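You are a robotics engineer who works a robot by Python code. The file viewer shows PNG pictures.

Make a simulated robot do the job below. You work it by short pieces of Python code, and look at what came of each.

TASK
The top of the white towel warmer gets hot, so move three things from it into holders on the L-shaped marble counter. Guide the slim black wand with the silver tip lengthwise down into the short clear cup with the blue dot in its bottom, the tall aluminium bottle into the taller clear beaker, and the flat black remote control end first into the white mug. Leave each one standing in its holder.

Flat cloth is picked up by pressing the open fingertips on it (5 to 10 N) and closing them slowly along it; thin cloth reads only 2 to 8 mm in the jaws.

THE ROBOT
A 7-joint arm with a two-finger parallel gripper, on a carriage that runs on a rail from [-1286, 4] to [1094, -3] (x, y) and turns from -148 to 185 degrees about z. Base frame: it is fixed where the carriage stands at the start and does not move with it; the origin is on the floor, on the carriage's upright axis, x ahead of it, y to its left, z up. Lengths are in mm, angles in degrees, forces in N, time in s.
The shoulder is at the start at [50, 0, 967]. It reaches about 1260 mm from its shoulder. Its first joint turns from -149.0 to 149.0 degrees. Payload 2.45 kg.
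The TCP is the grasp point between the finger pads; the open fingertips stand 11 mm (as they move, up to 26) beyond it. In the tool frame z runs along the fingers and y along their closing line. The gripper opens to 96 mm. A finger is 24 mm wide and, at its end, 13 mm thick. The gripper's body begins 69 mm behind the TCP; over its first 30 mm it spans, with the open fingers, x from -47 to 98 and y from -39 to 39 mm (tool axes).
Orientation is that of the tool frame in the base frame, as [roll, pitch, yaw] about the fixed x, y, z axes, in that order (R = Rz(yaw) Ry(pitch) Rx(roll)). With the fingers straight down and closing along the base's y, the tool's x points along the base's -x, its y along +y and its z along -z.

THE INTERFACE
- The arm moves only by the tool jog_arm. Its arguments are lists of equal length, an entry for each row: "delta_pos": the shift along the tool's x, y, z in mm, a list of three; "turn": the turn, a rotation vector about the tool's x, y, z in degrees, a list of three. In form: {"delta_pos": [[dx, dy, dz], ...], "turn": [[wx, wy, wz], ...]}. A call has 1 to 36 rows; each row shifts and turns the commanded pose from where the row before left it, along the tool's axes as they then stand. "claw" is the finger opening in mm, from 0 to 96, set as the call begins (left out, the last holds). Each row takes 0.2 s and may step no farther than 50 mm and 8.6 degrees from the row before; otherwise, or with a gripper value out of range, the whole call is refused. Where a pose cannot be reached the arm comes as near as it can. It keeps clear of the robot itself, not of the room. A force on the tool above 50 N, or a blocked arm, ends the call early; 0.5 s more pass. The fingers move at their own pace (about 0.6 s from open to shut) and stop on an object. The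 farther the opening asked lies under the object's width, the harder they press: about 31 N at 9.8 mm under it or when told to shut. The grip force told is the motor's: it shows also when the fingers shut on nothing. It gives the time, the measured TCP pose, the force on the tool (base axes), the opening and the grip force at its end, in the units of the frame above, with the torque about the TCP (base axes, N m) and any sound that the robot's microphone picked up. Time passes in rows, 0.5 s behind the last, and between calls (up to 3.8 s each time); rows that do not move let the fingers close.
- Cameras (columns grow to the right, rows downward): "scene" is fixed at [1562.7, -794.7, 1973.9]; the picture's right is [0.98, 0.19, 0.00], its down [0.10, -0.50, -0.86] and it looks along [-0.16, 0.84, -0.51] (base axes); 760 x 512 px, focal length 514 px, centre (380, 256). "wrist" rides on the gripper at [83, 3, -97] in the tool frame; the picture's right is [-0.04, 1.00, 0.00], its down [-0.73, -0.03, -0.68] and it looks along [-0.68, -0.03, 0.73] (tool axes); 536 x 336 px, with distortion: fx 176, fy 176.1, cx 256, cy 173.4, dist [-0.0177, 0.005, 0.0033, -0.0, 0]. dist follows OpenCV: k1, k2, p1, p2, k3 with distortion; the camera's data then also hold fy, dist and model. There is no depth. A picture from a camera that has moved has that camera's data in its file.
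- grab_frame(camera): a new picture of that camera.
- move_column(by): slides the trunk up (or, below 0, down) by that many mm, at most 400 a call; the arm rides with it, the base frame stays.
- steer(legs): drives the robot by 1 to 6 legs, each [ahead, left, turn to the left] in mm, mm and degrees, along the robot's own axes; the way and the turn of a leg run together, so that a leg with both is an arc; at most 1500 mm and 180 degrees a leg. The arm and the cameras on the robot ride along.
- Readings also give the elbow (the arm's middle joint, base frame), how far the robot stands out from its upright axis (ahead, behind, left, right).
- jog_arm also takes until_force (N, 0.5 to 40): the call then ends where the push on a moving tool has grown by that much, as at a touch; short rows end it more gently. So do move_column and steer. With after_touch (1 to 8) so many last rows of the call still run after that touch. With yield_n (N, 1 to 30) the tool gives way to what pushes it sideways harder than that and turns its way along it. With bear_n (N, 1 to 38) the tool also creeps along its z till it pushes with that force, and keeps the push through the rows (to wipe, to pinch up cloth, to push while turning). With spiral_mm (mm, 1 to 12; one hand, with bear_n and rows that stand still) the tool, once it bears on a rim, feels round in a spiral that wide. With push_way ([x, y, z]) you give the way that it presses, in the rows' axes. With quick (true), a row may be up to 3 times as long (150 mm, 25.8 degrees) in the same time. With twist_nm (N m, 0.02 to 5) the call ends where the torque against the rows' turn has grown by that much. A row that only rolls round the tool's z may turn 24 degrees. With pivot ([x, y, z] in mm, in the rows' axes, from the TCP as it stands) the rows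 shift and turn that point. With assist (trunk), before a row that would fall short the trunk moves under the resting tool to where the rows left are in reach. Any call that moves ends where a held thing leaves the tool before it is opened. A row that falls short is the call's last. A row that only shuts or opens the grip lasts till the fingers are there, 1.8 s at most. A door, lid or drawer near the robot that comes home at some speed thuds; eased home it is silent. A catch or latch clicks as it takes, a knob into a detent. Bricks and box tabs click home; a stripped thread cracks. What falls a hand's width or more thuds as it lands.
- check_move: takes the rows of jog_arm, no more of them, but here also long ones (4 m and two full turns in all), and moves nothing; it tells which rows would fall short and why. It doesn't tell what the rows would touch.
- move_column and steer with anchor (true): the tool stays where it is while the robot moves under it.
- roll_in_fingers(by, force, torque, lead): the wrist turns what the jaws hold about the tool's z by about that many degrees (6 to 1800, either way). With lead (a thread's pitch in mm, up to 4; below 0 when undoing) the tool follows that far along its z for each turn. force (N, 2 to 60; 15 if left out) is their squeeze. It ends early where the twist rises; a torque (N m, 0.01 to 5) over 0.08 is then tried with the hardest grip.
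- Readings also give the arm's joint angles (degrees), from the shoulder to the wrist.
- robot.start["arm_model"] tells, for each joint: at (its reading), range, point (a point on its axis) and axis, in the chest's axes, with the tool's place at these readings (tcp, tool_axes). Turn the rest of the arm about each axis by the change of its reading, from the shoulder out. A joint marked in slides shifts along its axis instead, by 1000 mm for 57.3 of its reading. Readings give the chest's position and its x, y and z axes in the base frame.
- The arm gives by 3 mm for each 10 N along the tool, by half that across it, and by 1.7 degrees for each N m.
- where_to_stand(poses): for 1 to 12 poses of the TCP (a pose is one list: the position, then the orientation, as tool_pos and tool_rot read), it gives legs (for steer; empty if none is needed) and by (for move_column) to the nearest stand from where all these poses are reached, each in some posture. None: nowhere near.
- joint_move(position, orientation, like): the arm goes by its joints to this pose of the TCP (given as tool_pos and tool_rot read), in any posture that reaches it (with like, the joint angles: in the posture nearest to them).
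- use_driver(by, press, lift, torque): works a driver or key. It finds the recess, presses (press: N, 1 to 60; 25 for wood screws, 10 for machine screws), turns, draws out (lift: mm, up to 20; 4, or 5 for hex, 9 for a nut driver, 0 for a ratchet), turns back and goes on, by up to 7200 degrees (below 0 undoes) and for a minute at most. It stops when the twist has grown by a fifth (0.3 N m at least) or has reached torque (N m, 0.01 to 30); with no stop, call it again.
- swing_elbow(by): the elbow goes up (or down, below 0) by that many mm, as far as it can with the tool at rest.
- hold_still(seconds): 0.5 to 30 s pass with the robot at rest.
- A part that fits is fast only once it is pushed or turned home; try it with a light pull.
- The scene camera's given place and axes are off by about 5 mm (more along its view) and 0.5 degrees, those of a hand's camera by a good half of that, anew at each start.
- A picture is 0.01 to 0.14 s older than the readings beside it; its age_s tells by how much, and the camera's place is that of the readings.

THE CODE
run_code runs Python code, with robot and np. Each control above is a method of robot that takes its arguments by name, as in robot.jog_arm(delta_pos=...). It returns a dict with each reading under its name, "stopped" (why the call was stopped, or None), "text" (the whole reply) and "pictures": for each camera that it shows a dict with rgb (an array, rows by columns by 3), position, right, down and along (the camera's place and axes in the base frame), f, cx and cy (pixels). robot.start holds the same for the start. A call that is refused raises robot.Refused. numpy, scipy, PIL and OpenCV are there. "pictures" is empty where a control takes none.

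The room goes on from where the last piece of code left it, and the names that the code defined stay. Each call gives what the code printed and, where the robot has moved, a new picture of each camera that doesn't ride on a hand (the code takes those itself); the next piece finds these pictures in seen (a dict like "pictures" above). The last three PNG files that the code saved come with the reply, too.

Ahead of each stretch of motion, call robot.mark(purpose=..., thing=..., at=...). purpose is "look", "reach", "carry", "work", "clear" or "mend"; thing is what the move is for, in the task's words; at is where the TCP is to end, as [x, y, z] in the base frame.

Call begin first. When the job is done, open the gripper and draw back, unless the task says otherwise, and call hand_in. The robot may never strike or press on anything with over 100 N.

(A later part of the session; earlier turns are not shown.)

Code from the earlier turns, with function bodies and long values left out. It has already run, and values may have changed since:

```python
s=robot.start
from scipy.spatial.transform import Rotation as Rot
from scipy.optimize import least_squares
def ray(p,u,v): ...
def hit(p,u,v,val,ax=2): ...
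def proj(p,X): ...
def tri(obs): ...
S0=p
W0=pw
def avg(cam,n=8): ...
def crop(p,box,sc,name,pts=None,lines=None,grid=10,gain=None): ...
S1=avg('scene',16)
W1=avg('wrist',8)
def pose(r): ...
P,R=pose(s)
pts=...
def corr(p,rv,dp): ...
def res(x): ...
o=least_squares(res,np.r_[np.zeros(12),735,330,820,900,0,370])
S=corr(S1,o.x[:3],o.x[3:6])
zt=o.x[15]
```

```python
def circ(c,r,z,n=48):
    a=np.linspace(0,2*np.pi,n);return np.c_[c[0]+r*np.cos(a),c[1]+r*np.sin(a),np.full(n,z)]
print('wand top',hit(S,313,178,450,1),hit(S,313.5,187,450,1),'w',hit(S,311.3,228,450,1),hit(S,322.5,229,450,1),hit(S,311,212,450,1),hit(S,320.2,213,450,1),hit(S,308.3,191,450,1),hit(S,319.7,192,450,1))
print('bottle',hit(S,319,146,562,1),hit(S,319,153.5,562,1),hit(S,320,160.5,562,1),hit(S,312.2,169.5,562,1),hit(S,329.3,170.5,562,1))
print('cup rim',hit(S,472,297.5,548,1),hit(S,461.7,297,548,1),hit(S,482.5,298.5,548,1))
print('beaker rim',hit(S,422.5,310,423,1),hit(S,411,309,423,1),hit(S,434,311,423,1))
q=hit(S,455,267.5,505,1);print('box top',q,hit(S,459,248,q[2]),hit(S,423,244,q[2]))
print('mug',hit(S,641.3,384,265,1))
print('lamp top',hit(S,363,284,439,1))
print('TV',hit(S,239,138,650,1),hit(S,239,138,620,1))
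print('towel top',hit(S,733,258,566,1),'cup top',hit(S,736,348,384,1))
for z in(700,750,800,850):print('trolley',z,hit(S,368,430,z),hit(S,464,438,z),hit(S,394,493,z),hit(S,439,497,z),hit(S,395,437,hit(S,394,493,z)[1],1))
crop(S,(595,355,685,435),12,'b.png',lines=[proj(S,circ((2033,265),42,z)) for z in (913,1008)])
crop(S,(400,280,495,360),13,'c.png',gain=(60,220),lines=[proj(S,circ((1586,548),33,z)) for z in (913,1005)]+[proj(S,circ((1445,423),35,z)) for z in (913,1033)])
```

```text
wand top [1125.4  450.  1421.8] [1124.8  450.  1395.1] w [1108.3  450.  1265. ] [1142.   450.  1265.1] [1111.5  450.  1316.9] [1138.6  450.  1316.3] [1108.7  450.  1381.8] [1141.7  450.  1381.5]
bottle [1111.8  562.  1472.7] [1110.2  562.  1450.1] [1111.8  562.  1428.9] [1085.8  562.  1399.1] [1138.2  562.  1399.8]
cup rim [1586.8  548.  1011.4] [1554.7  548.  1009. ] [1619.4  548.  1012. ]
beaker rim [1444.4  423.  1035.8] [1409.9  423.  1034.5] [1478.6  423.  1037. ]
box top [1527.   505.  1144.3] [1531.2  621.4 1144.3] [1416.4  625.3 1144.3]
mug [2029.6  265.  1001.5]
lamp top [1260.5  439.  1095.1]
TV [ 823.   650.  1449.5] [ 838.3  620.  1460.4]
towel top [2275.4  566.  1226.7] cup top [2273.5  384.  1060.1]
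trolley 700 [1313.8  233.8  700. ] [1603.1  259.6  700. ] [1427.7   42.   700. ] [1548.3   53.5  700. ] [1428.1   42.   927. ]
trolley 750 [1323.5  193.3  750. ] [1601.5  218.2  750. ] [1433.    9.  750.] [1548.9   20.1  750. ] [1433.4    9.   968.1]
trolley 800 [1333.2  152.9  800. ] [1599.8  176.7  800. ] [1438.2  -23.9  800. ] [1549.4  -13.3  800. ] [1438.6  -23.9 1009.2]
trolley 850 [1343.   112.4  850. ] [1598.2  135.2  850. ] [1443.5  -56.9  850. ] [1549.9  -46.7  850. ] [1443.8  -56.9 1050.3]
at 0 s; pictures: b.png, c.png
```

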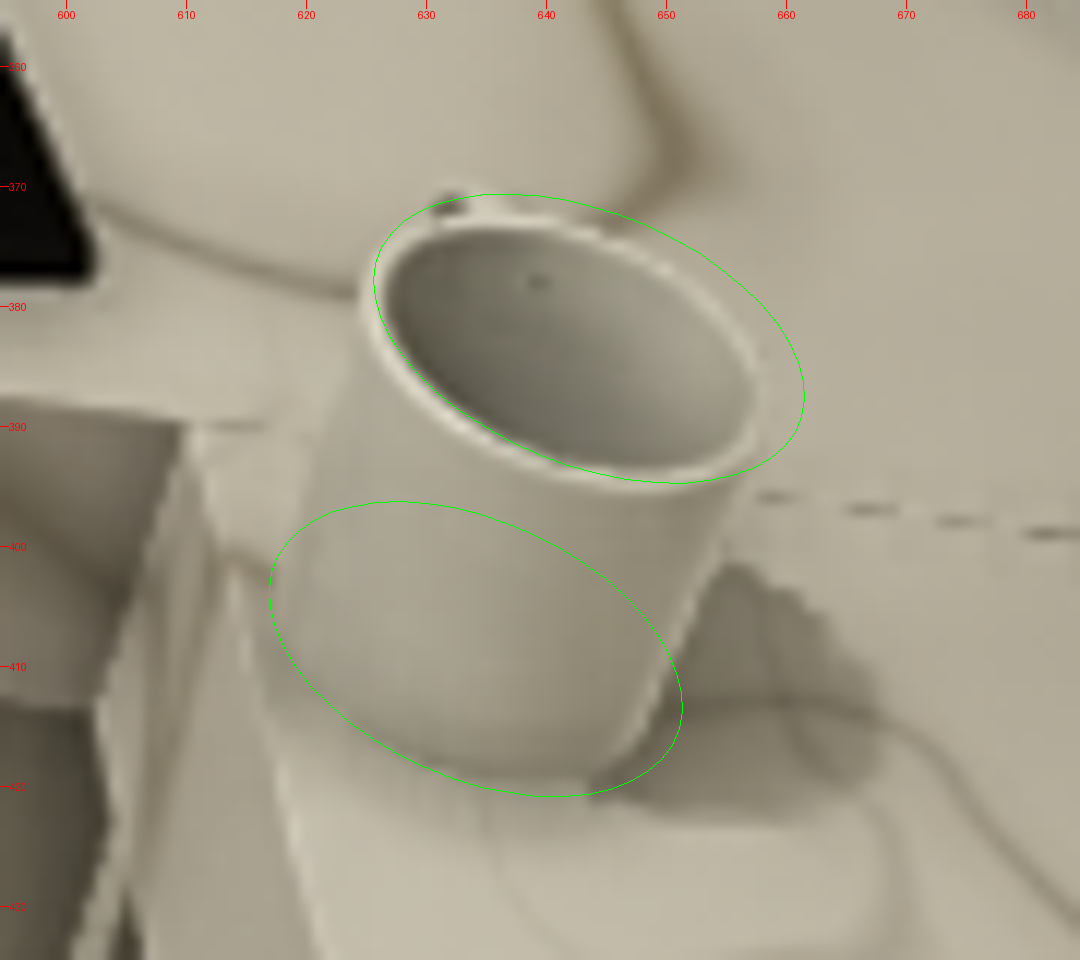

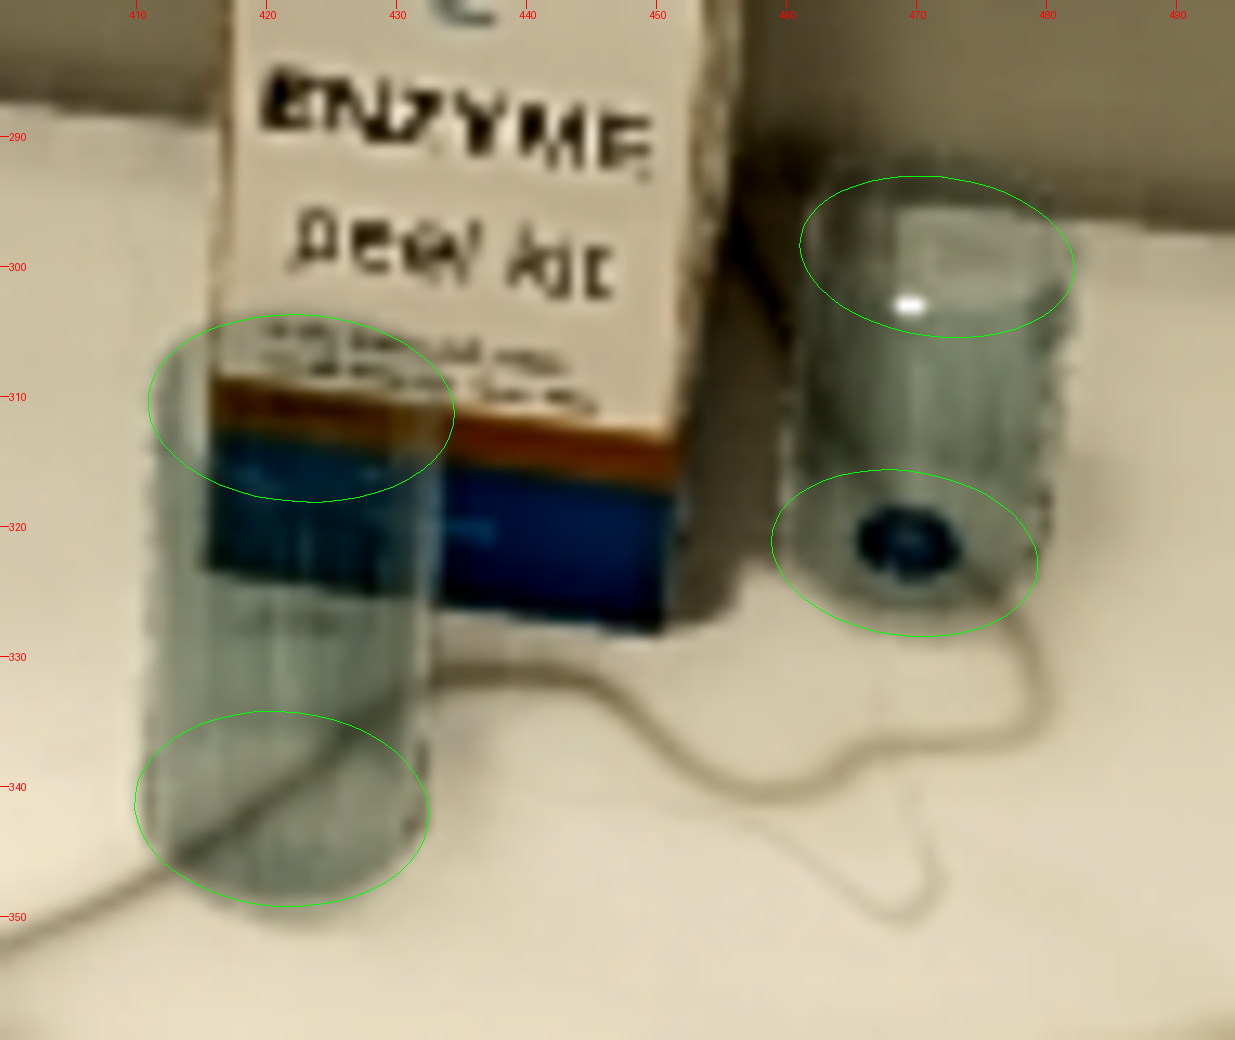

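```python
AM=s['arm_model'];q0=np.array(AM['at']);RNG=np.array(AM['range'])
def fk(q):
    Rm=np.eye(3);t=np.zeros(3)
    for i in range(7):
        a=np.array(AM['axis'][i]);a=a/np.linalg.norm(a);pt=np.array(AM['point'][i]);d=q[i]-q0[i]
        if AM['slides'][i]: Ri=np.eye(3);ti=a*d*1000/57.3
        else: Ri=Rot.from_rotvec(a*np.radians(d)).as_matrix();ti=pt-Ri@pt
        t=t+Rm@ti;Rm=Rm@Ri
    return Rm@np.array(AM['tcp'])+t,Rm@np.array(AM['tool_axes']).T
def ik(P,Rt,chest,qi):
    ex=lambda x:np.array([x[0],x[1],x[2],x[2],x[3],x[4],x[5]])
    def f(x):
        p_,R_=fk(ex(x));return np.r_[p_+chest-P,200*Rot.from_matrix(R_@Rt.T).as_rotvec()]
    o=least_squares(f,np.array(qi)[[0,1,2,4,5,6]]);return ex(o.x),o.cost
def ori(az,pitch):
    a,t=np.radians([az,pitch]);f=np.array([np.cos(a),np.sin(a),0]);Z=np.array([0,0,1.])
    z=np.cos(t)*f-np.sin(t)*Z;x=np.sin(t)*f+np.cos(t)*Z
    return np.c_[x,np.cross(z,x),z]
eul=lambda R_:Rot.from_matrix(R_).as_euler('xyz',degrees=True)
print('balls',hit(S,311.2,179.5,1415),hit(S,314.8,182.5,1415))
for cx in (830,870):
  ch=np.array([cx,0,1205.]);print(cx)
  for n,P_,R_ in [('wand130',(1125,450,1389),ori(130,20)),('wand100',(1125,450,1389),ori(100,20)),('prewand',(1125+60,450-110,1389+45),ori(118,20)),('over cup',(1587,548,1200),ori(100,20)),('cup',(1587,548,1045),ori(100,20)),('bottle',(1111,562,1440),ori(95,20)),('prebottle',(1120,460,1475),ori(95,20)),('overbeaker',(1445,423,1250),ori(80,20)),('beaker',(1445,423,1095),ori(80,20)),('remote',(900,566,1288),ori(-21,113)),('mug',(2029,265,1043),ori(45,23)),('overmug',(2029,265,1170),ori(45,23))]:
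    print(n,*ik(np.array(P_),R_,ch,[-40,110,4,4,-60,-80,-120]))
```

```text
balls [1118.3  454.4 1415. ] [1134.2  436.5 1415. ]
830
wand130 [ -38.   118.4    2.4    2.4   73.1 -101.  -243.6] 1.9252479252918605e-23
wand100 [ -41.7  124.5   -0.1   -0.1   54.9  -77.7 -225.9] 3.92769884865374e-26
prewand [ -21.8  125.1    1.9    1.9   76.7 -106.2 -237.9] 3.2817393296323435e-26
over cup [ -25.1   94.8   10.4   10.4 -111.7   77.6  -80.1] 1.1448301807135233e-25
cup [ -25.1   84.    10.4   10.4 -109.1   73.8  -90.6] 1.1622854807180018e-25
bottle [ -55.3  125.3    2.2    2.2   40.8  -66.9 -214.5] 5.297381927139331e-26
prebottle [ -44.9  133.4    1.2    1.2   47.4  -78.3 -214.7] 4.847698676353202e-22
overbeaker [ -22.8  101.7    3.6    3.6   61.   -64.6 -245.7] 5.956694540326544e-26
beaker [ -22.8   86.4    3.3    3.3 -111.4   58.1  -81.4] 1.9053819752293395e-23
remote [ -79.5  117.4    4.4    4.4   24.3 -111.1  -69.3] 3.032996311346593e-21
mug [  -7.    85.6   16.    16.  -120.6   41.1  -68.9] 1.5238257533277946e-25
overmug [  -7.    92.8   16.    16.  -126.9   45.1  -60.2] 1.0723459448736554e-25
870
wand130 [ -41.2  120.     1.6    1.6   72.   -98.9 -241.2] 1.885965623535823e-26
wand100 [ -46.1  126.7   -0.8   -0.8   51.5  -76.1 -221.9] 1.1100728230237794e-25
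prewand [ -24.   127.5    1.1    1.1   76.2 -105.1 -235. ] 1.3124985600465452e-24
over cup [ -26.3   95.     9.4    9.4 -112.    76.5  -79.4] 2.787345171699809e-25
cup [ -26.3   83.7    9.4    9.4 -109.    72.6  -90.4] 2.5069644044020956e-26
bottle [ -59.8  126.6    1.7    1.7   36.4  -65.7 -210.5] 3.834302813107661e-26
prebottle [ -49.7  135.6    0.6    0.6   43.2  -77.4 -210.6] 9.050494037258923e-22
overbeaker [ -24.4  102.5    2.6    2.6 -120.1   63.6  -64. ] 4.828271436761385e-20
beaker [ -24.4   86.2    2.3    2.3 -111.5   56.4  -81. ] 4.371473598923446e-25
remote [ -83.7  117.7    4.2    4.2   23.7 -109.8  -65.6] 2.737606174049065e-26
mug [  -7.3   85.5   14.9   14.9 -120.5   40.8  -68.9] 6.76756869554254e-27
overmug [  -7.3   92.9   14.8   14.8 -127.2   45.   -59.8] 2.3759703779509974e-26
at 0 s; pictures: none, as the robot has not moved
```

```python
from scipy.interpolate import PchipInterpolator
from scipy.spatial.transform import RotationSpline,Slerp
last=s
def plan(wps,v=40,w=7,start=None,ramp=2):
    P0,R0=start or pose(last)
    Ps=np.array([P0]+[a for a,b in wps],float);Rs=[R0]
    for a,b in wps:Rs.append(Rs[-1] if b is None else b)
    Rs=Rot.from_matrix(Rs)
    seg=np.maximum(np.linalg.norm(np.diff(Ps,axis=0),axis=1)/v,np.degrees((Rs[:-1].inv()*Rs[1:]).magnitude())/w)
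    t=np.r_[0,np.cumsum(seg+1e-6)]
    fp=PchipInterpolator(t,Ps);mid=Rs[len(Rs)//2] if len(Rs)>2 else Rs[0]
    fr_=PchipInterpolator(t,(mid.inv()*Rs).as_rotvec());fr=lambda x:mid*Rot.from_rotvec(fr_(x))
    tt=np.linspace(0,t[-1],800);pp=fp(tt);rr=fr(tt)
    ds=np.maximum(np.linalg.norm(np.diff(pp,axis=0),axis=1)/v,np.degrees((rr[:-1].inv()*rr[1:]).magnitude())/w)
    sc=np.r_[0,np.cumsum(ds+1e-9)];n=1
    while True:
        k=np.arange(n);prof=np.minimum(1,np.minimum(k+1,n-k)/(ramp+1))
        if prof.sum()>=sc[-1]:break
        n+=1
    ts=np.interp(np.r_[0,np.cumsum(prof)]/prof.sum()*sc[-1],sc,tt)
    pp=fp(ts);rr=fr(ts)
    return dict(delta_pos=rr[:-1].inv().apply(np.diff(pp,axis=0)).tolist(),turn=np.degrees((rr[:-1].inv()*rr[1:]).as_rotvec()).tolist()),pp,rr
def test(wps,**k):
    rows,pp,rr=plan(wps,**k);q=np.array(last['joint angles']);Q=[]
    for a,b in zip(pp,rr.as_matrix()):
        q,c=ik(a,b,np.array(last['chest position']),q);Q.append(q)
    Q=np.array(Q);print(len(pp)-1,'rows; qmin',Q.min(0),'qmax',Q.max(0),'maxstep',np.abs(np.diff(Q,axis=0)).max(0))
    print(robot.check_move(**rows)['text']);return pp,rr,Q
def show(r):
    print({k:r[k] for k in ('stopped','time','tool_pos','tool_rot','ft_force','ft_torque','opening','finger_force','joint angles','chest position')})
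    for l in r['text'].split('\n'):
        if l.split(':')[0] not in s:print('>>',l)
def go(wps,v=40,w=7,ramp=2,**kw):
    global last
    rows,pp,rr=plan(wps,v,w,ramp=ramp)
    last=robot.jog_arm(**rows,**kw);show(last);return last
V={}
def snap(n,k=6):
    V[n]=dict(W=avg('wrist',k),S=avg('scene',k),r=last);return V[n]['W']
Wt=dict(W1)
for k in('right','down','along'):Wt[k]=R.T@W1[k]
Wt['position']=R.T@(W1['position']-P)
print('knuckle',hit(Wt,377,191,12,0),hit(Wt,393,196,12,0),hit(Wt,141,197,12,0),hit(Wt,127,202,12,0))
CX=810
test([((1200-CX,300,1450-238),ori(110,20))]);
```

```text
knuckle [ 12.   61.5 -37.6] [ 12.   67.7 -41.1] [ 12.  -61.9 -37.2] [ 12.  -67.8 -40.3]
16 rows; qmin [ -72.3  115.1    2.     2.    -0.  -116.2   72.4] qmax [ -14.9  127.     3.7    3.7   76.6 -105.8  124.2] maxstep [4.4 1.8 0.2 0.2 6.  1.9 4.3]
would fall short: row 6 (row 6: joint 6 at its end (1 is at the shoulder); short by 27.0 mm and 7.0 degrees; another posture of the arm reaches the last pose; with assist the robot looks for a place from which the rows are in reach)
at 0 s; pictures: scene
```

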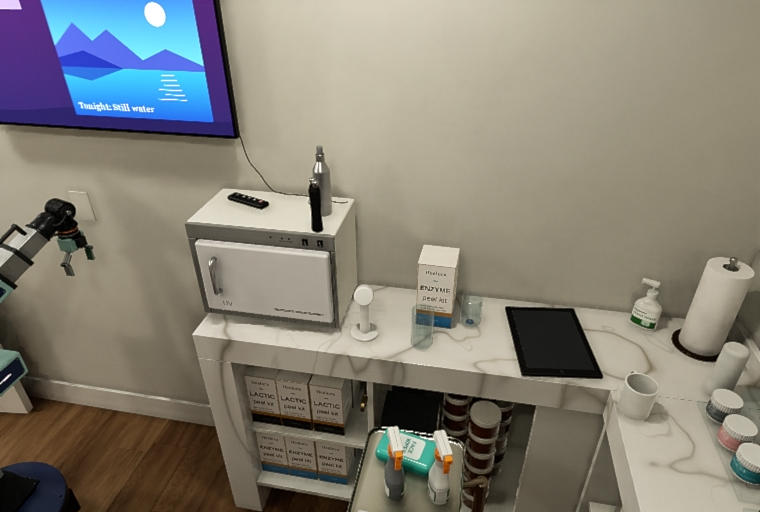

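```python
def jway(P1,R1,qi=None,n=4):
    qa=np.array(last['joint angles']);ch=np.array(last['chest position'])
    qb,_=ik(np.array(P1),R1,ch,qa if qi is None else qi)
    out=[]
    for t in np.arange(1,n)/n:
        a,b=fk(qa+(qb-qa)*t);out.append((a+ch,b))
    return out+[(P1,R1)]
wp=jway((1200-CX,300,1450-238),ori(110,20),[-15,127,2,2,76,-106,124])
pp,rr,Q=test(wp);print(pp[::2])
if 'short' not in robot.check_move(**plan(wp)[0])['text'].split(':')[0]:
    robot.mark(purpose='reach',thing='slim black wand with the silver tip',at=[1200,300,1450])
    go(wp,claw=70);snap('a0')
    last=robot.move_column(by=238);show(last);snap('a1')
    crop(V['a1']['W'],(0,0,536,336),2,'a.png',grid=50)
```

```text
16 rows; qmin [ -72.3  115.1    2.     2.    -0.  -115.2   72.4] qmax [ -14.9  127.     3.7    3.7   76.6 -105.8  124.2] maxstep [4.7 1.  0.1 0.1 6.2 0.7 4.2]
every row is in reach
[[ 212.8  508.3 1000.8]
 [ 229.2  501.3 1007.1]
 [ 260.6  484.5 1023.8]
 [ 290.2  464.4 1045.2]
 [ 317.9  440.  1073.1]
 [ 343.8  410.  1105.9]
 [ 366.3  372.9 1144.4]
 [ 383.3  326.5 1188.2]
 [ 390.   300.  1212. ]]
{'stopped': None, 'time': 3.8, 'tool_pos': [390.5, 299.1, 1211.2], 'tool_rot': [-180.0, -70.0, 109.9], 'ft_force': [-0.2, 0.5, -0.2], 'ft_torque': [-0.01, 0.0, 0.04], 'opening': 69.8, 'finger_force': 0.0, 'joint angles': [-14.9, 126.9, 2.0, 2.0, 76.6, -105.7, 124.2], 'chest position': [0.9, -0.0, 967.4]}
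>> joints allow a turn about the tool's z of: [40.0, -290.0]
{'stopped': None, 'time': 7.1, 'tool_pos': [389.1, 299.0, 1446.8], 'tool_rot': [-179.9, -70.0, 109.8], 'ft_force': [0.1, 0.4, -0.4], 'ft_torque': [0.0, 0.0, 0.03], 'opening': 69.8, 'finger_force': 0.0, 'joint angles': [-14.8, 126.8, 2.0, 2.0, 76.6, -105.8, 124.1], 'chest position': [-0.6, 0.7, 1204.5]}
at 7 s; pictures: scene, a.png
```

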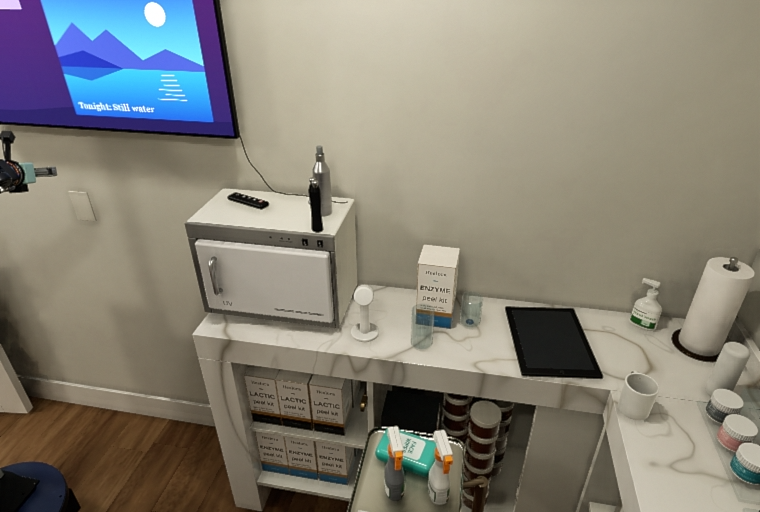

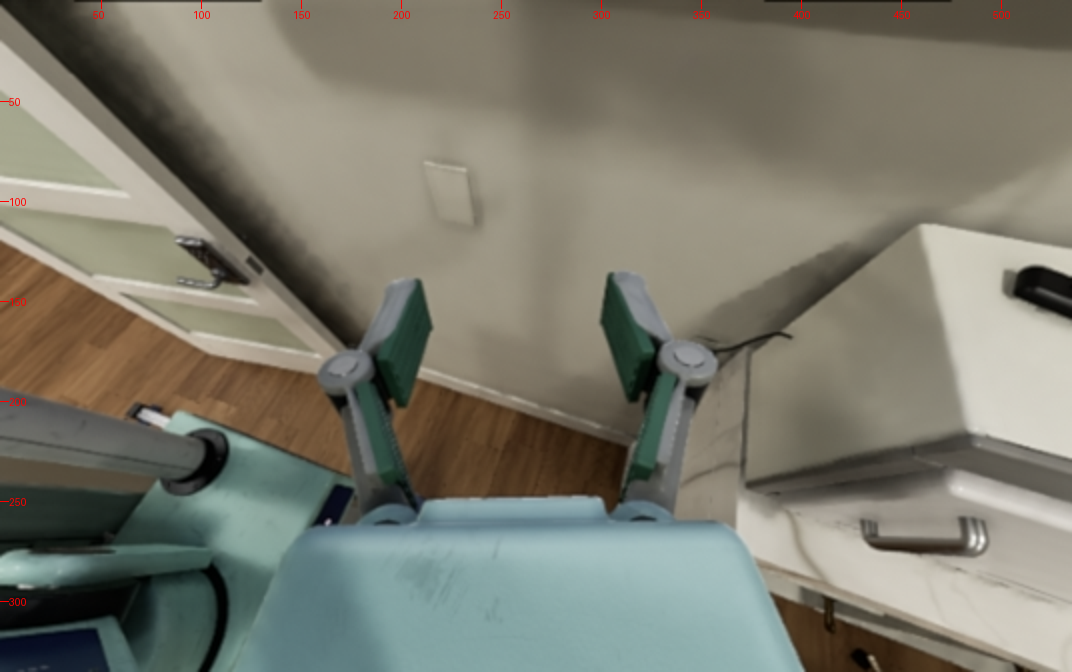

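```python
print(last['stands out'],last['robot x, y, heading'])
print(tri([(S,27,372),(W1,72,42)]))
A=V['a1']['W']
print(tri([(S,222.5,188),(A,461,112)]),tri([(S,186.5,221),(A,485,216)]))
crop(V['a0']['S'],(0,150,260,512),3,'a.png',grid=50)
crop(V['a0']['W'],(0,0,536,336),2,'b.png',grid=50)
```

```text
[1305.0, 1496.0, 338.0, 219.0] [-2.7, -1.5, -0.3]
(array([150.3, 211.9, 747.8]), [array([0., 0.]), array([-0.1, -0.1])])
(array([ 730.1,  660.8, 1268. ]), [array([-0. , -0.2]), array([-0.2,  0.3])]) (array([ 729.4,  423.1, 1265.3]), [array([-0. , -0.1]), array([-0.2,  0.2])])
at 7 s; pictures: a.png, b.png
```

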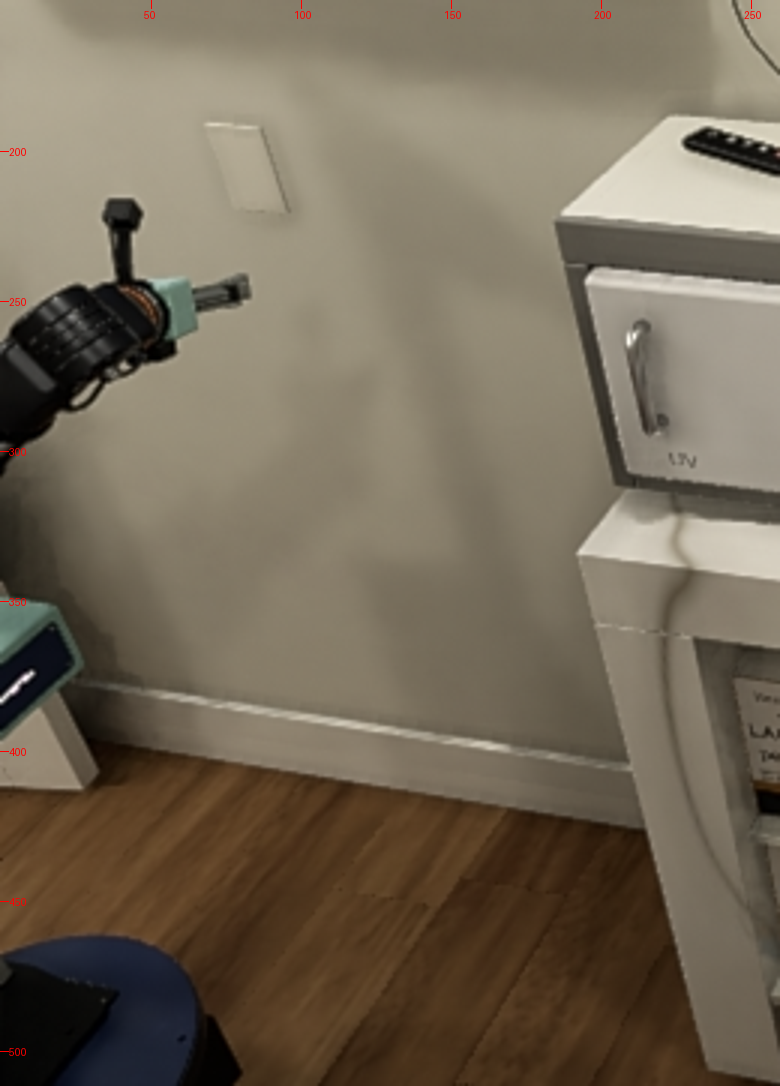

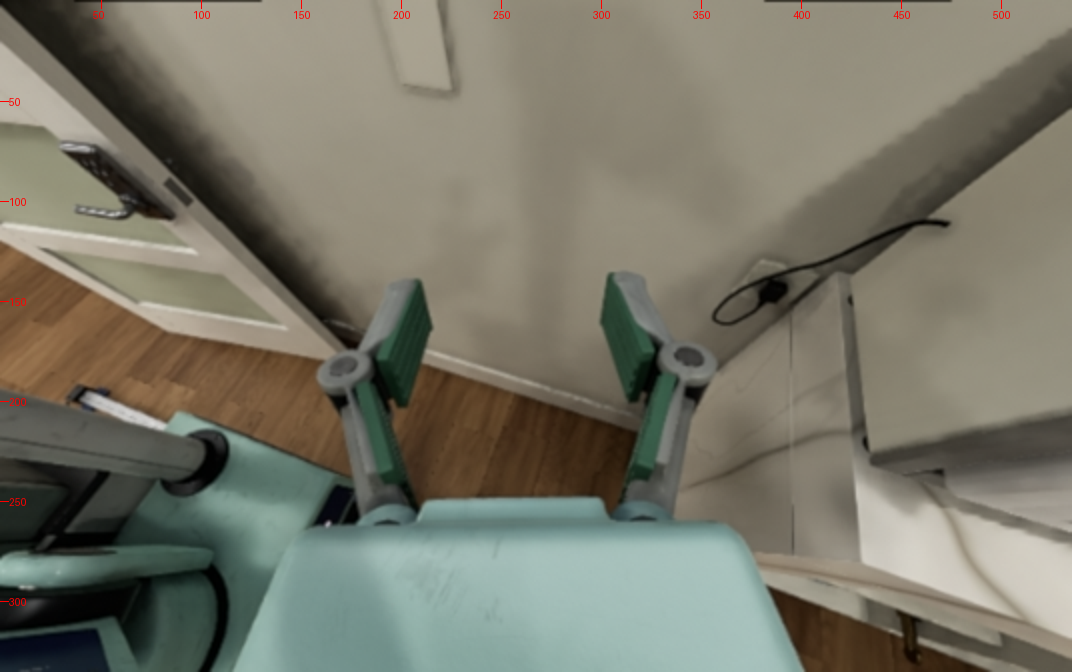

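```python
robot.mark(purpose='reach',thing='slim black wand with the silver tip',at=[1200,300,1447])
last=robot.steer(legs=[[560,0,0]]);show(last);snap('a2')
last=robot.steer(legs=[[CX-last['chest position'][0],0,0]]);show(last);snap('a3')
print(last['robot x, y, heading'],last['chest axes'])
crop(V['a2']['W'],(0,0,536,336),2.5,'a.png',grid=50)
crop(V['a3']['W'],(0,0,536,336),2.5,'b.png',grid=50)
```

```text
{'stopped': None, 'time': 10.4, 'tool_pos': [948.0, 298.6, 1447.8], 'tool_rot': [-179.9, -70.0, 109.8], 'ft_force': [-0.2, -0.6, -0.9], 'ft_torque': [0.0, 0.0, 0.0], 'opening': 69.8, 'finger_force': 0.0, 'joint angles': [-14.9, 126.9, 2.0, 2.0, 76.6, -105.8, 124.2], 'chest position': [559.1, -1.1, 1204.5]}
{'stopped': None, 'time': 12.6, 'tool_pos': [1201.9, 296.5, 1447.7], 'tool_rot': [-179.9, -70.0, 109.8], 'ft_force': [0.3, 1.2, -0.5], 'ft_torque': [-0.02, 0.01, -0.01], 'opening': 69.8, 'finger_force': 0.3, 'joint angles': [-14.9, 126.9, 2.0, 2.0, 76.6, -105.8, 124.2], 'chest position': [811.1, -3.3, 1203.7]}
[809.8, -3.5, -0.1] [[1.0, -0.0001, 0.0002], [0.0001, 1.0, 0.0], [-0.0002, 0.0, 1.0]]
at 13 s; pictures: scene, a.png, b.png
```

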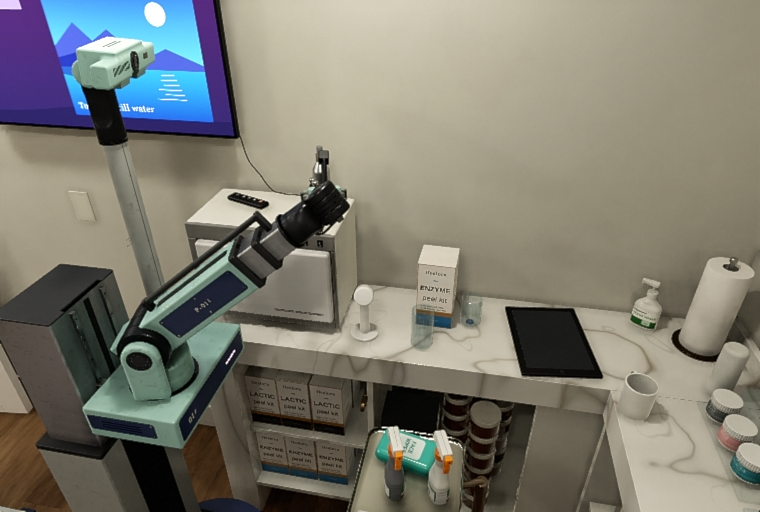

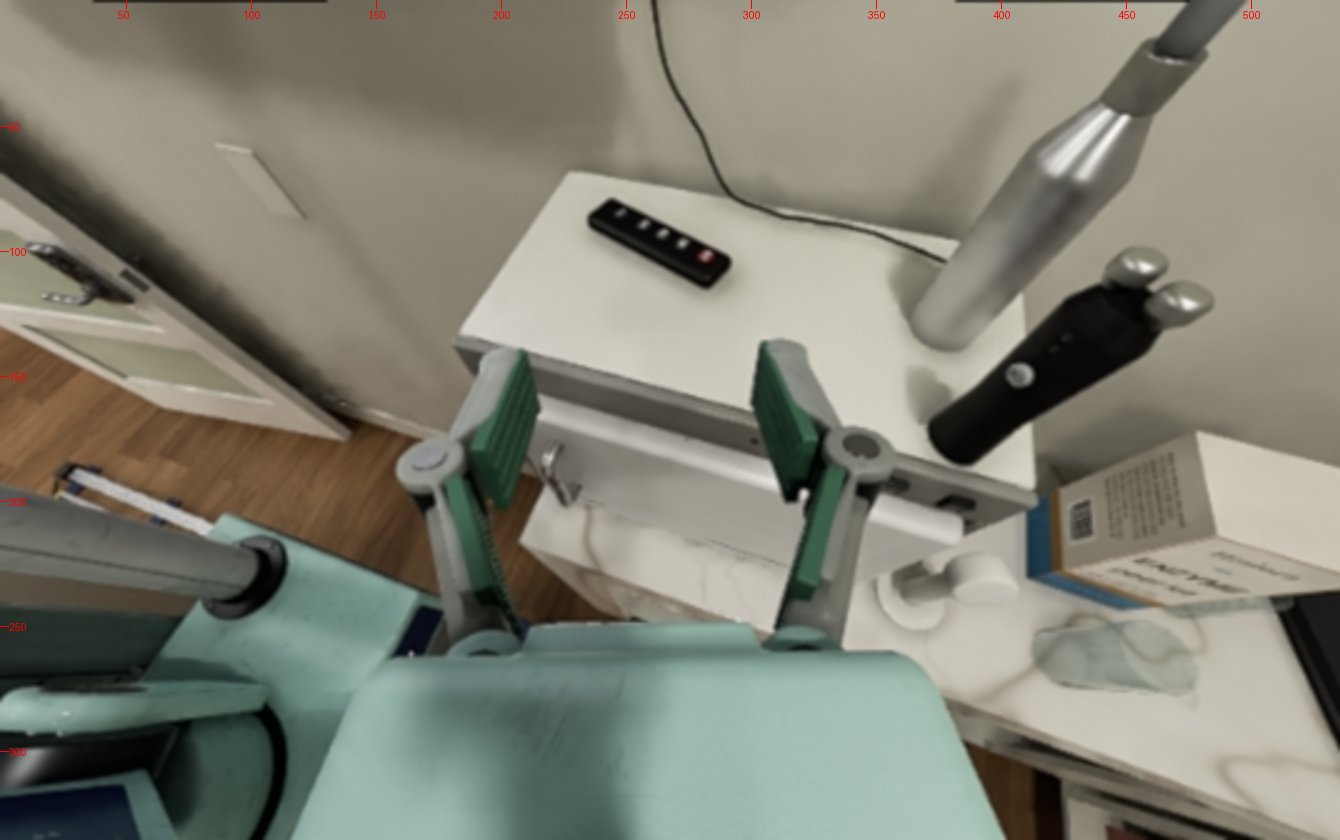

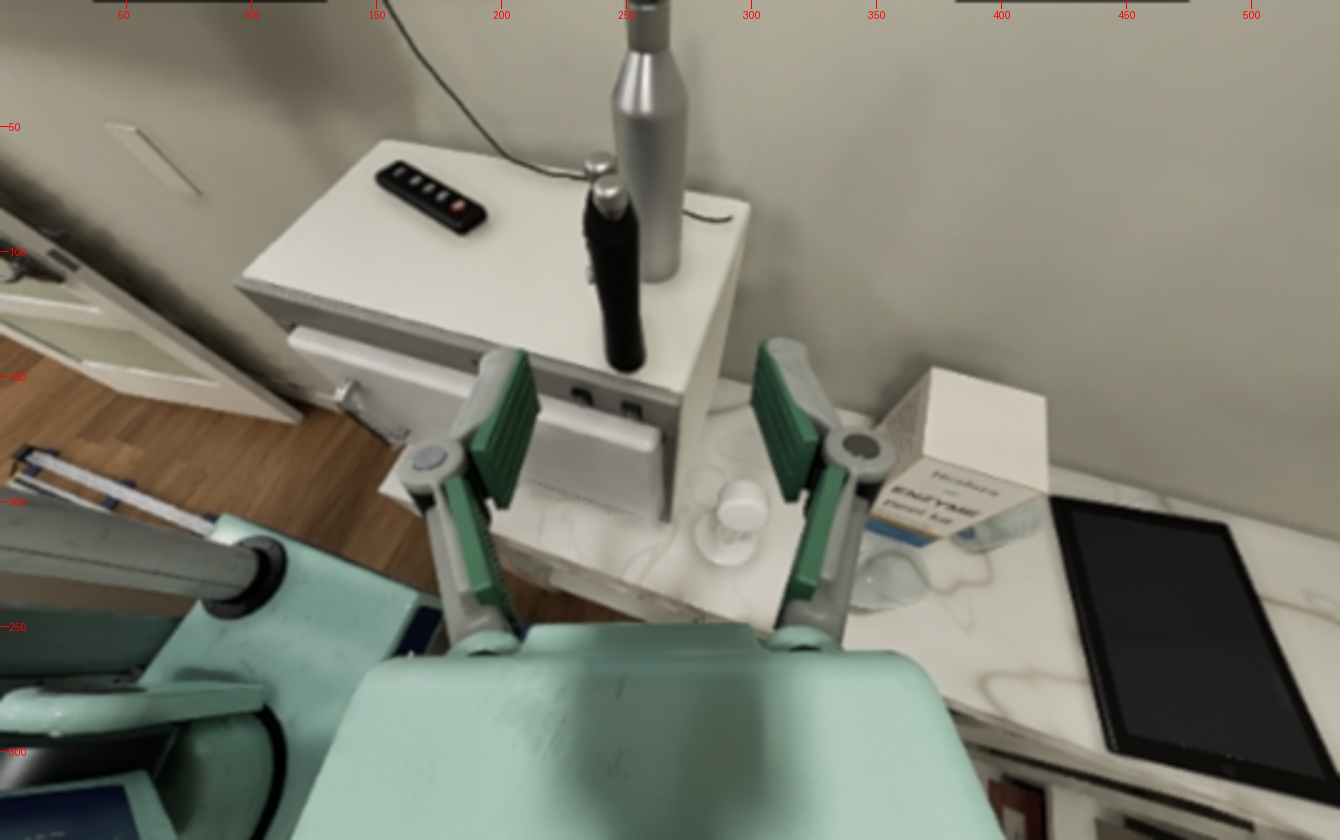

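```python
A2=V['a2']['W'];A3=V['a3']['W']
crop(A2,(350,0,510,210),6,'a.png')
crop(A3,(140,0,310,170),7,'b.png')
crop(A2,(175,55,305,150),8,'c.png')
```

```text
at 13 s; pictures: a.png, b.png, c.png
```

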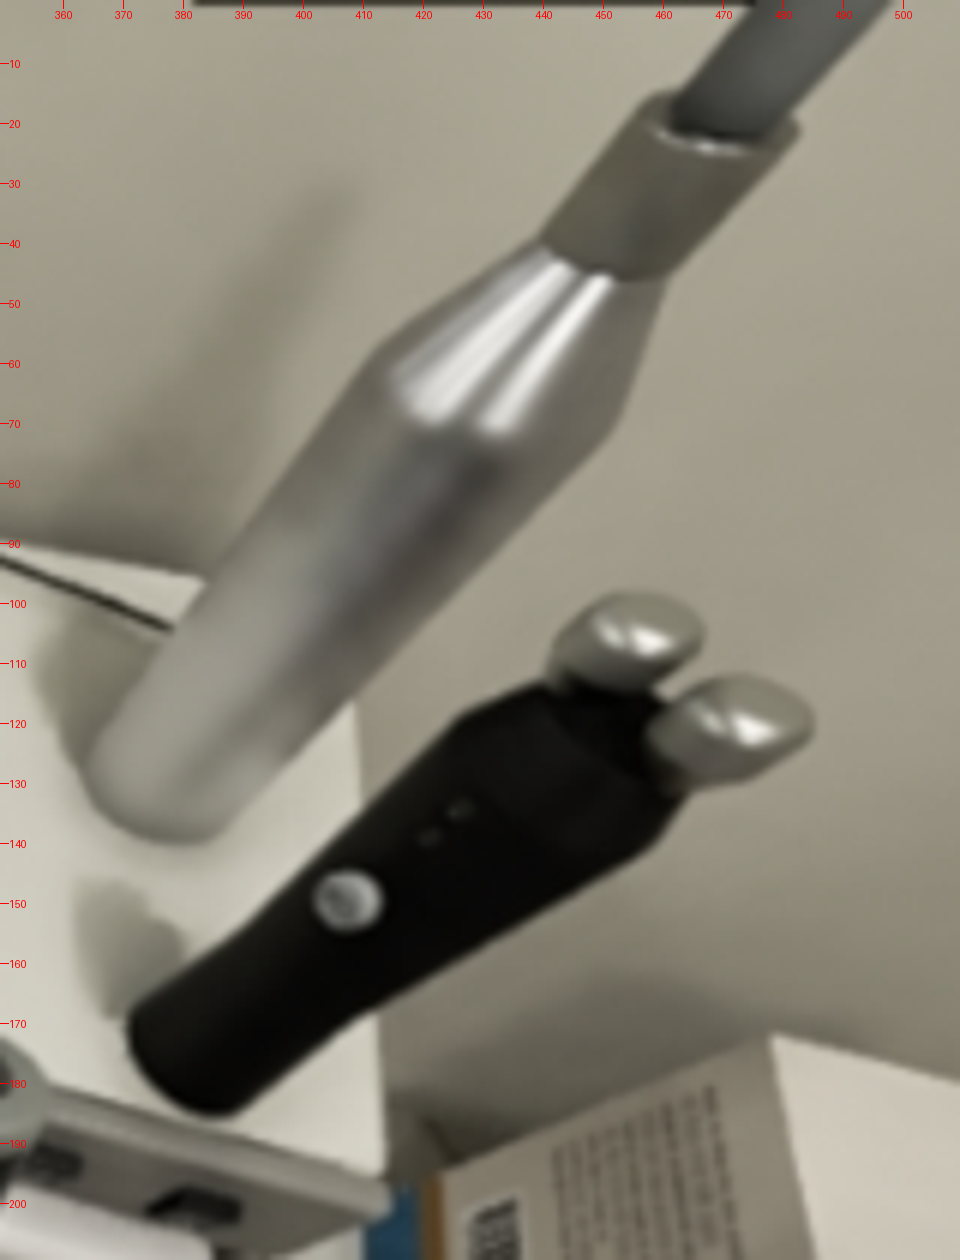

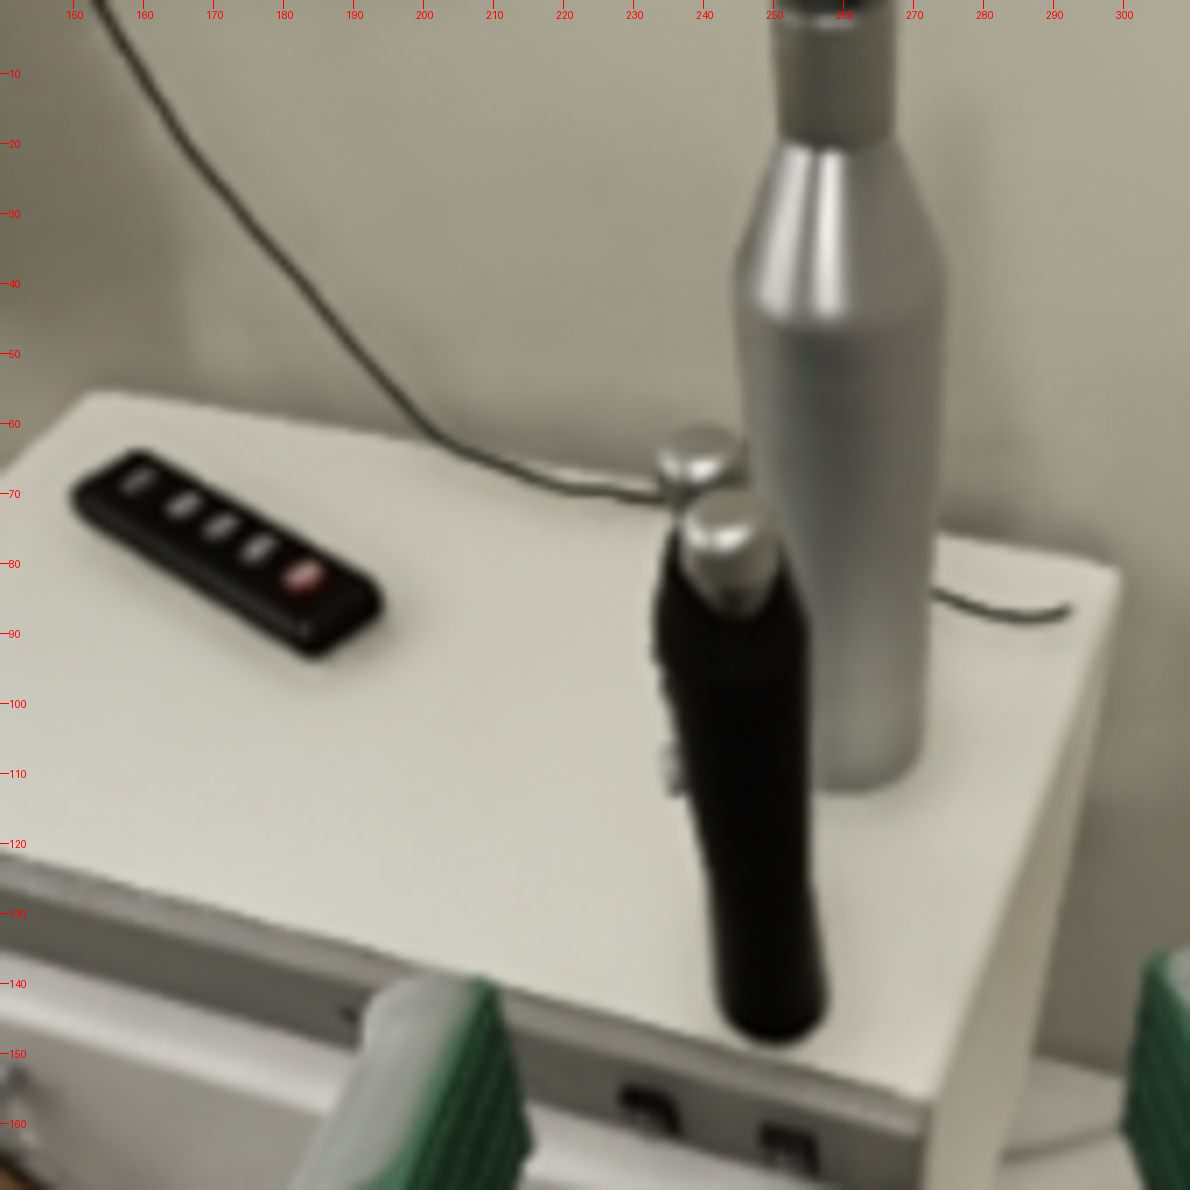

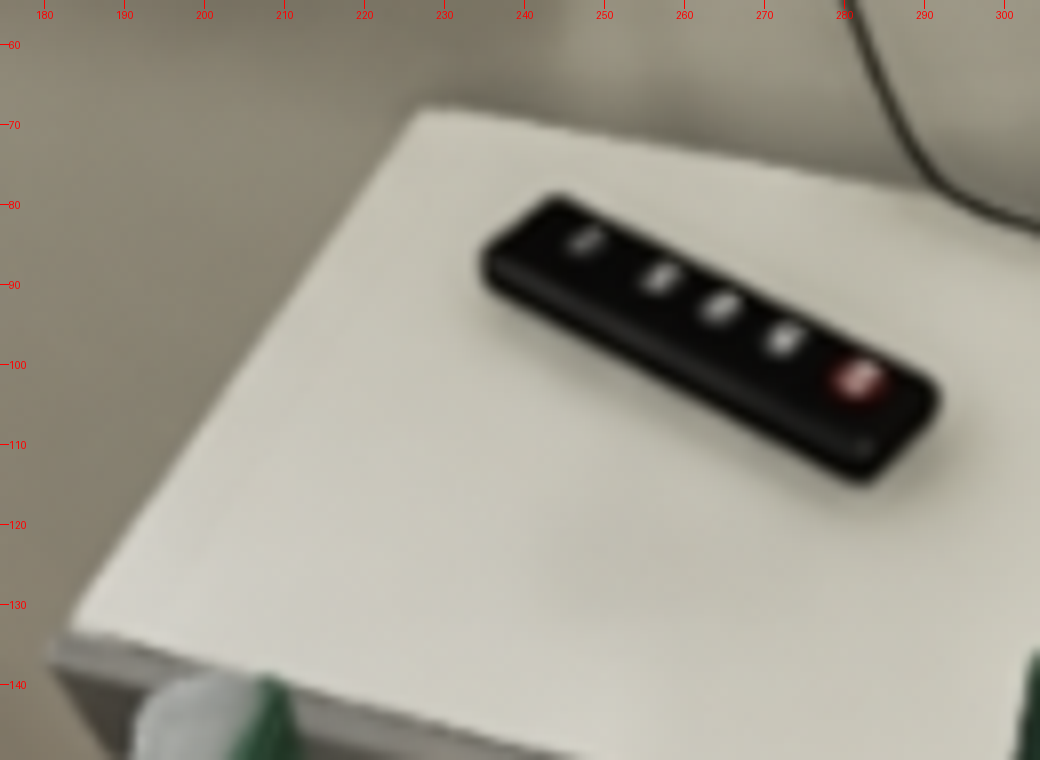

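```python
F={'ball1':[(A2,455.5,105),(A3,239.3,66),(S,311.4,179.5)],
'ball2':[(A2,473,120),(A3,243.3,76),(S,314.8,182.5)],
'button':[(A2,407.3,149.5),(A3,235.5,109),(S,309,201.5)],
'wbase':[(A2,382.5,175.5),(A3,249.7,142),(S,317,229)],
'wshoulder':[(A2,443,129.5),(A3,243.8,89),(S,314,191)],
'bneck0':[(A2,450.5,41),(A3,258.8,18),(S,320,160.5)],
'bneck1':[(A2,469.7,19),(A3,258.6,0.5),(S,319.3,153.5)],
'bsh':[(A2,432,62.5),(A3,259.3,39),(S,320.8,170)],
'bbase':[(A2,378,129),(A3,260,104),(S,323,211.5)],
'red':[(A2,281.7,101.7),(A3,182.7,81.6),(S,260,200.5)],
'b2':[(A2,272.5,96.7),(A3,176.3,77.8),(S,254,199)],
'b3':[(A2,264.6,92.7),(A3,171,74.6),(S,248.8,197)],
'b4':[(A2,257,89),(A3,165.6,71.6),(S,243.3,196)],
'b5':[(A2,247.7,84.4),(A3,159.2,68.2),(S,237,194)],
'wbl':[(A2,226.7,67.7),(A3,152,55.3),(S,222.5,188)],
'wfl':[(A2,183,133),(A3,96.5,110),(S,186.5,221)],
'wfr':[(A2,414,196.5),(A3,272,156.5),(S,334,234.7)],
'boxbl':[(A2,478,172),(A3,373,146.3),(S,423,244)],
'boxfl':[(A2,486.5,214.5),(A3,370.3,182),(S,417.5,263)]}
for k,ob in F.items():print(k,*tri(ob),'| wrist only',tri(ob[:2])[0])
```

```text
ball1 [1121.6  452.5 1417.9] [array([-1.2,  0.7]), array([-1. ,  0.7]), array([ 0.6, -0.6])] | wrist only [1122.6  453.7 1418.2]
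ball2 [1135.4  434.8 1417.4] [array([-1. ,  0.5]), array([-0.2,  0.7]), array([ 0.1, -0.5])] | wrist only [1135.6  435.  1418.1]
button [1114.4  435.  1357. ] [array([ 0.2, -0.6]), array([-0.6,  0.4]), array([0.2, 0. ])] | wrist only [1114.9  435.6 1356.5]
wbase [1129.9  442.1 1269.3] [array([-0.8,  0.7]), array([-0.3, -0.3]), array([ 0.5, -0.4])] | wrist only [1130.7  442.6 1269.8]
wshoulder [1129.5  443.3 1390. ] [array([-2.1,  1.3]), array([-0.4,  1.1]), array([ 0.5, -1.2])] | wrist only [1130.2  443.6 1391.9]
bneck0 [1117.   550.5 1434.4] [array([-0.3,  0.4]), array([-0.8,  0.3]), array([ 0.4, -0.3])] | wrist only [1117.7  552.2 1434.2]
bneck1 [1117.1  549.6 1455.8] [array([-1. ,  1.4]), array([-1.2, -0.5]), array([ 0.6, -0.3])] | wrist only [1118.1  551.9 1455.4]
bsh [1117.1  551.3 1406. ] [array([-1. ,  1.4]), array([-0.6,  0. ]), array([ 0.4, -0.6])] | wrist only [1117.7  552.7 1406.3]
bbase [1116.9  547.6 1273.5] [array([-0.9,  0.7]), array([-0.4,  0.3]), array([ 0.6, -0.7])] | wrist only [1117.8  548.  1274.8]
red [ 911.2  556.1 1286. ] [array([-0.4, -0.3]), array([-0.3,  0.3]), array([ 0.5, -0. ])] | wrist only [ 912.1  556.2 1286.1]
b2 [ 886.7  566.  1285.2] [array([-0.5, -0. ]), array([-0.1,  0.3]), array([ 0.4, -0.2])] | wrist only [ 888.2  565.2 1286.5]
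b3 [ 865.9  573.9 1285.8] [array([-0.3, -0.2]), array([-0.2,  0.2]), array([0.3, 0. ])] | wrist only [ 866.7  573.6 1286.1]
b4 [ 843.8  582.1 1284.6] [array([-0.6, -0.1]), array([-0. ,  0.4]), array([ 0.4, -0.3])] | wrist only [ 845.8  580.6 1286.4]
b5 [ 817.4  591.4 1284.7] [array([-0.4,  0. ]), array([0. , 0.2]), array([ 0.2, -0.2])] | wrist only [ 818.8  590.3 1285.9]
wbl [ 723.5  671.5 1263. ] [array([0. , 0.1]), array([0.1, 0.2]), array([-0.2, -0.2])] | wrist only [ 723.6  671.2 1263.7]
wfl [ 725.8  426.8 1262.8] [array([ 0.5, -0.3]), array([-0.2,  0.3]), array([-0.3, -0. ])] | wrist only [ 723.1  427.9 1261. ]
wfr [1184.2  422.2 1266.2] [array([ 0. , -0.6]), array([-0.1,  0.6]), array([-0. , -0.1])] | wrist only [1184.   422.  1266.8]
boxbl [1419.5  610.6 1153.6] [array([0.9, 0.2]), array([-1.3,  0. ]), array([ 0.5, -0.1])] | wrist only [1426.3  618.  1145.9]
boxfl [1417.4  497.6 1151.9] [array([1.6, 0.3]), array([-1.7, -0.2]), array([ 0.6, -0. ])] | wrist only [1426.6  504.8 1140.8]
at 13 s; pictures: none, as the robot has not moved
```

```python
Rw=ori(122,20);Gw=np.array([1129.5,443.5,1386])
wp=[(Gw-55*Rw[:,2],Rw)]
test(wp+[(Gw,Rw)])
robot.mark(purpose='reach',thing='slim black wand with the silver tip',at=Gw.tolist())
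go(wp,v=30);A4=snap('a4')
crop(A4,(150,20,370,270),4.5,'a.png',pts=proj(A4,[[1129.5,443.5,1390],[1122,453,1418],[1135.5,435,1418],[1129.5,443.5,1268],[1114.6,435.3,1357]]))
```

```text
7 rows; qmin [ -36.1  118.8    2.     2.    70.5 -105.9  118.5] qmax [-14.8 126.9   2.3   2.3  76.6 -96.1 124.1] maxstep [4.4 1.9 0.1 0.1 2.  3.5 1.9]
every row is in reach
{'stopped': None, 'time': 14.5, 'tool_pos': [1157.1, 401.1, 1404.6], 'tool_rot': [-179.8, -69.9, 121.5], 'ft_force': [-0.4, 0.4, 0.1], 'ft_torque': [-0.02, 0.01, -0.01], 'opening': 69.8, 'finger_force': 0.1, 'joint angles': [-29.8, 120.7, 2.2, 2.2, 73.6, -101.8, 118.7], 'chest position': [813.0, -2.5, 1204.6]}
>> joints allow a turn about the tool's z of: [50.0, -290.0]
at 14 s; pictures: scene, a.png
```

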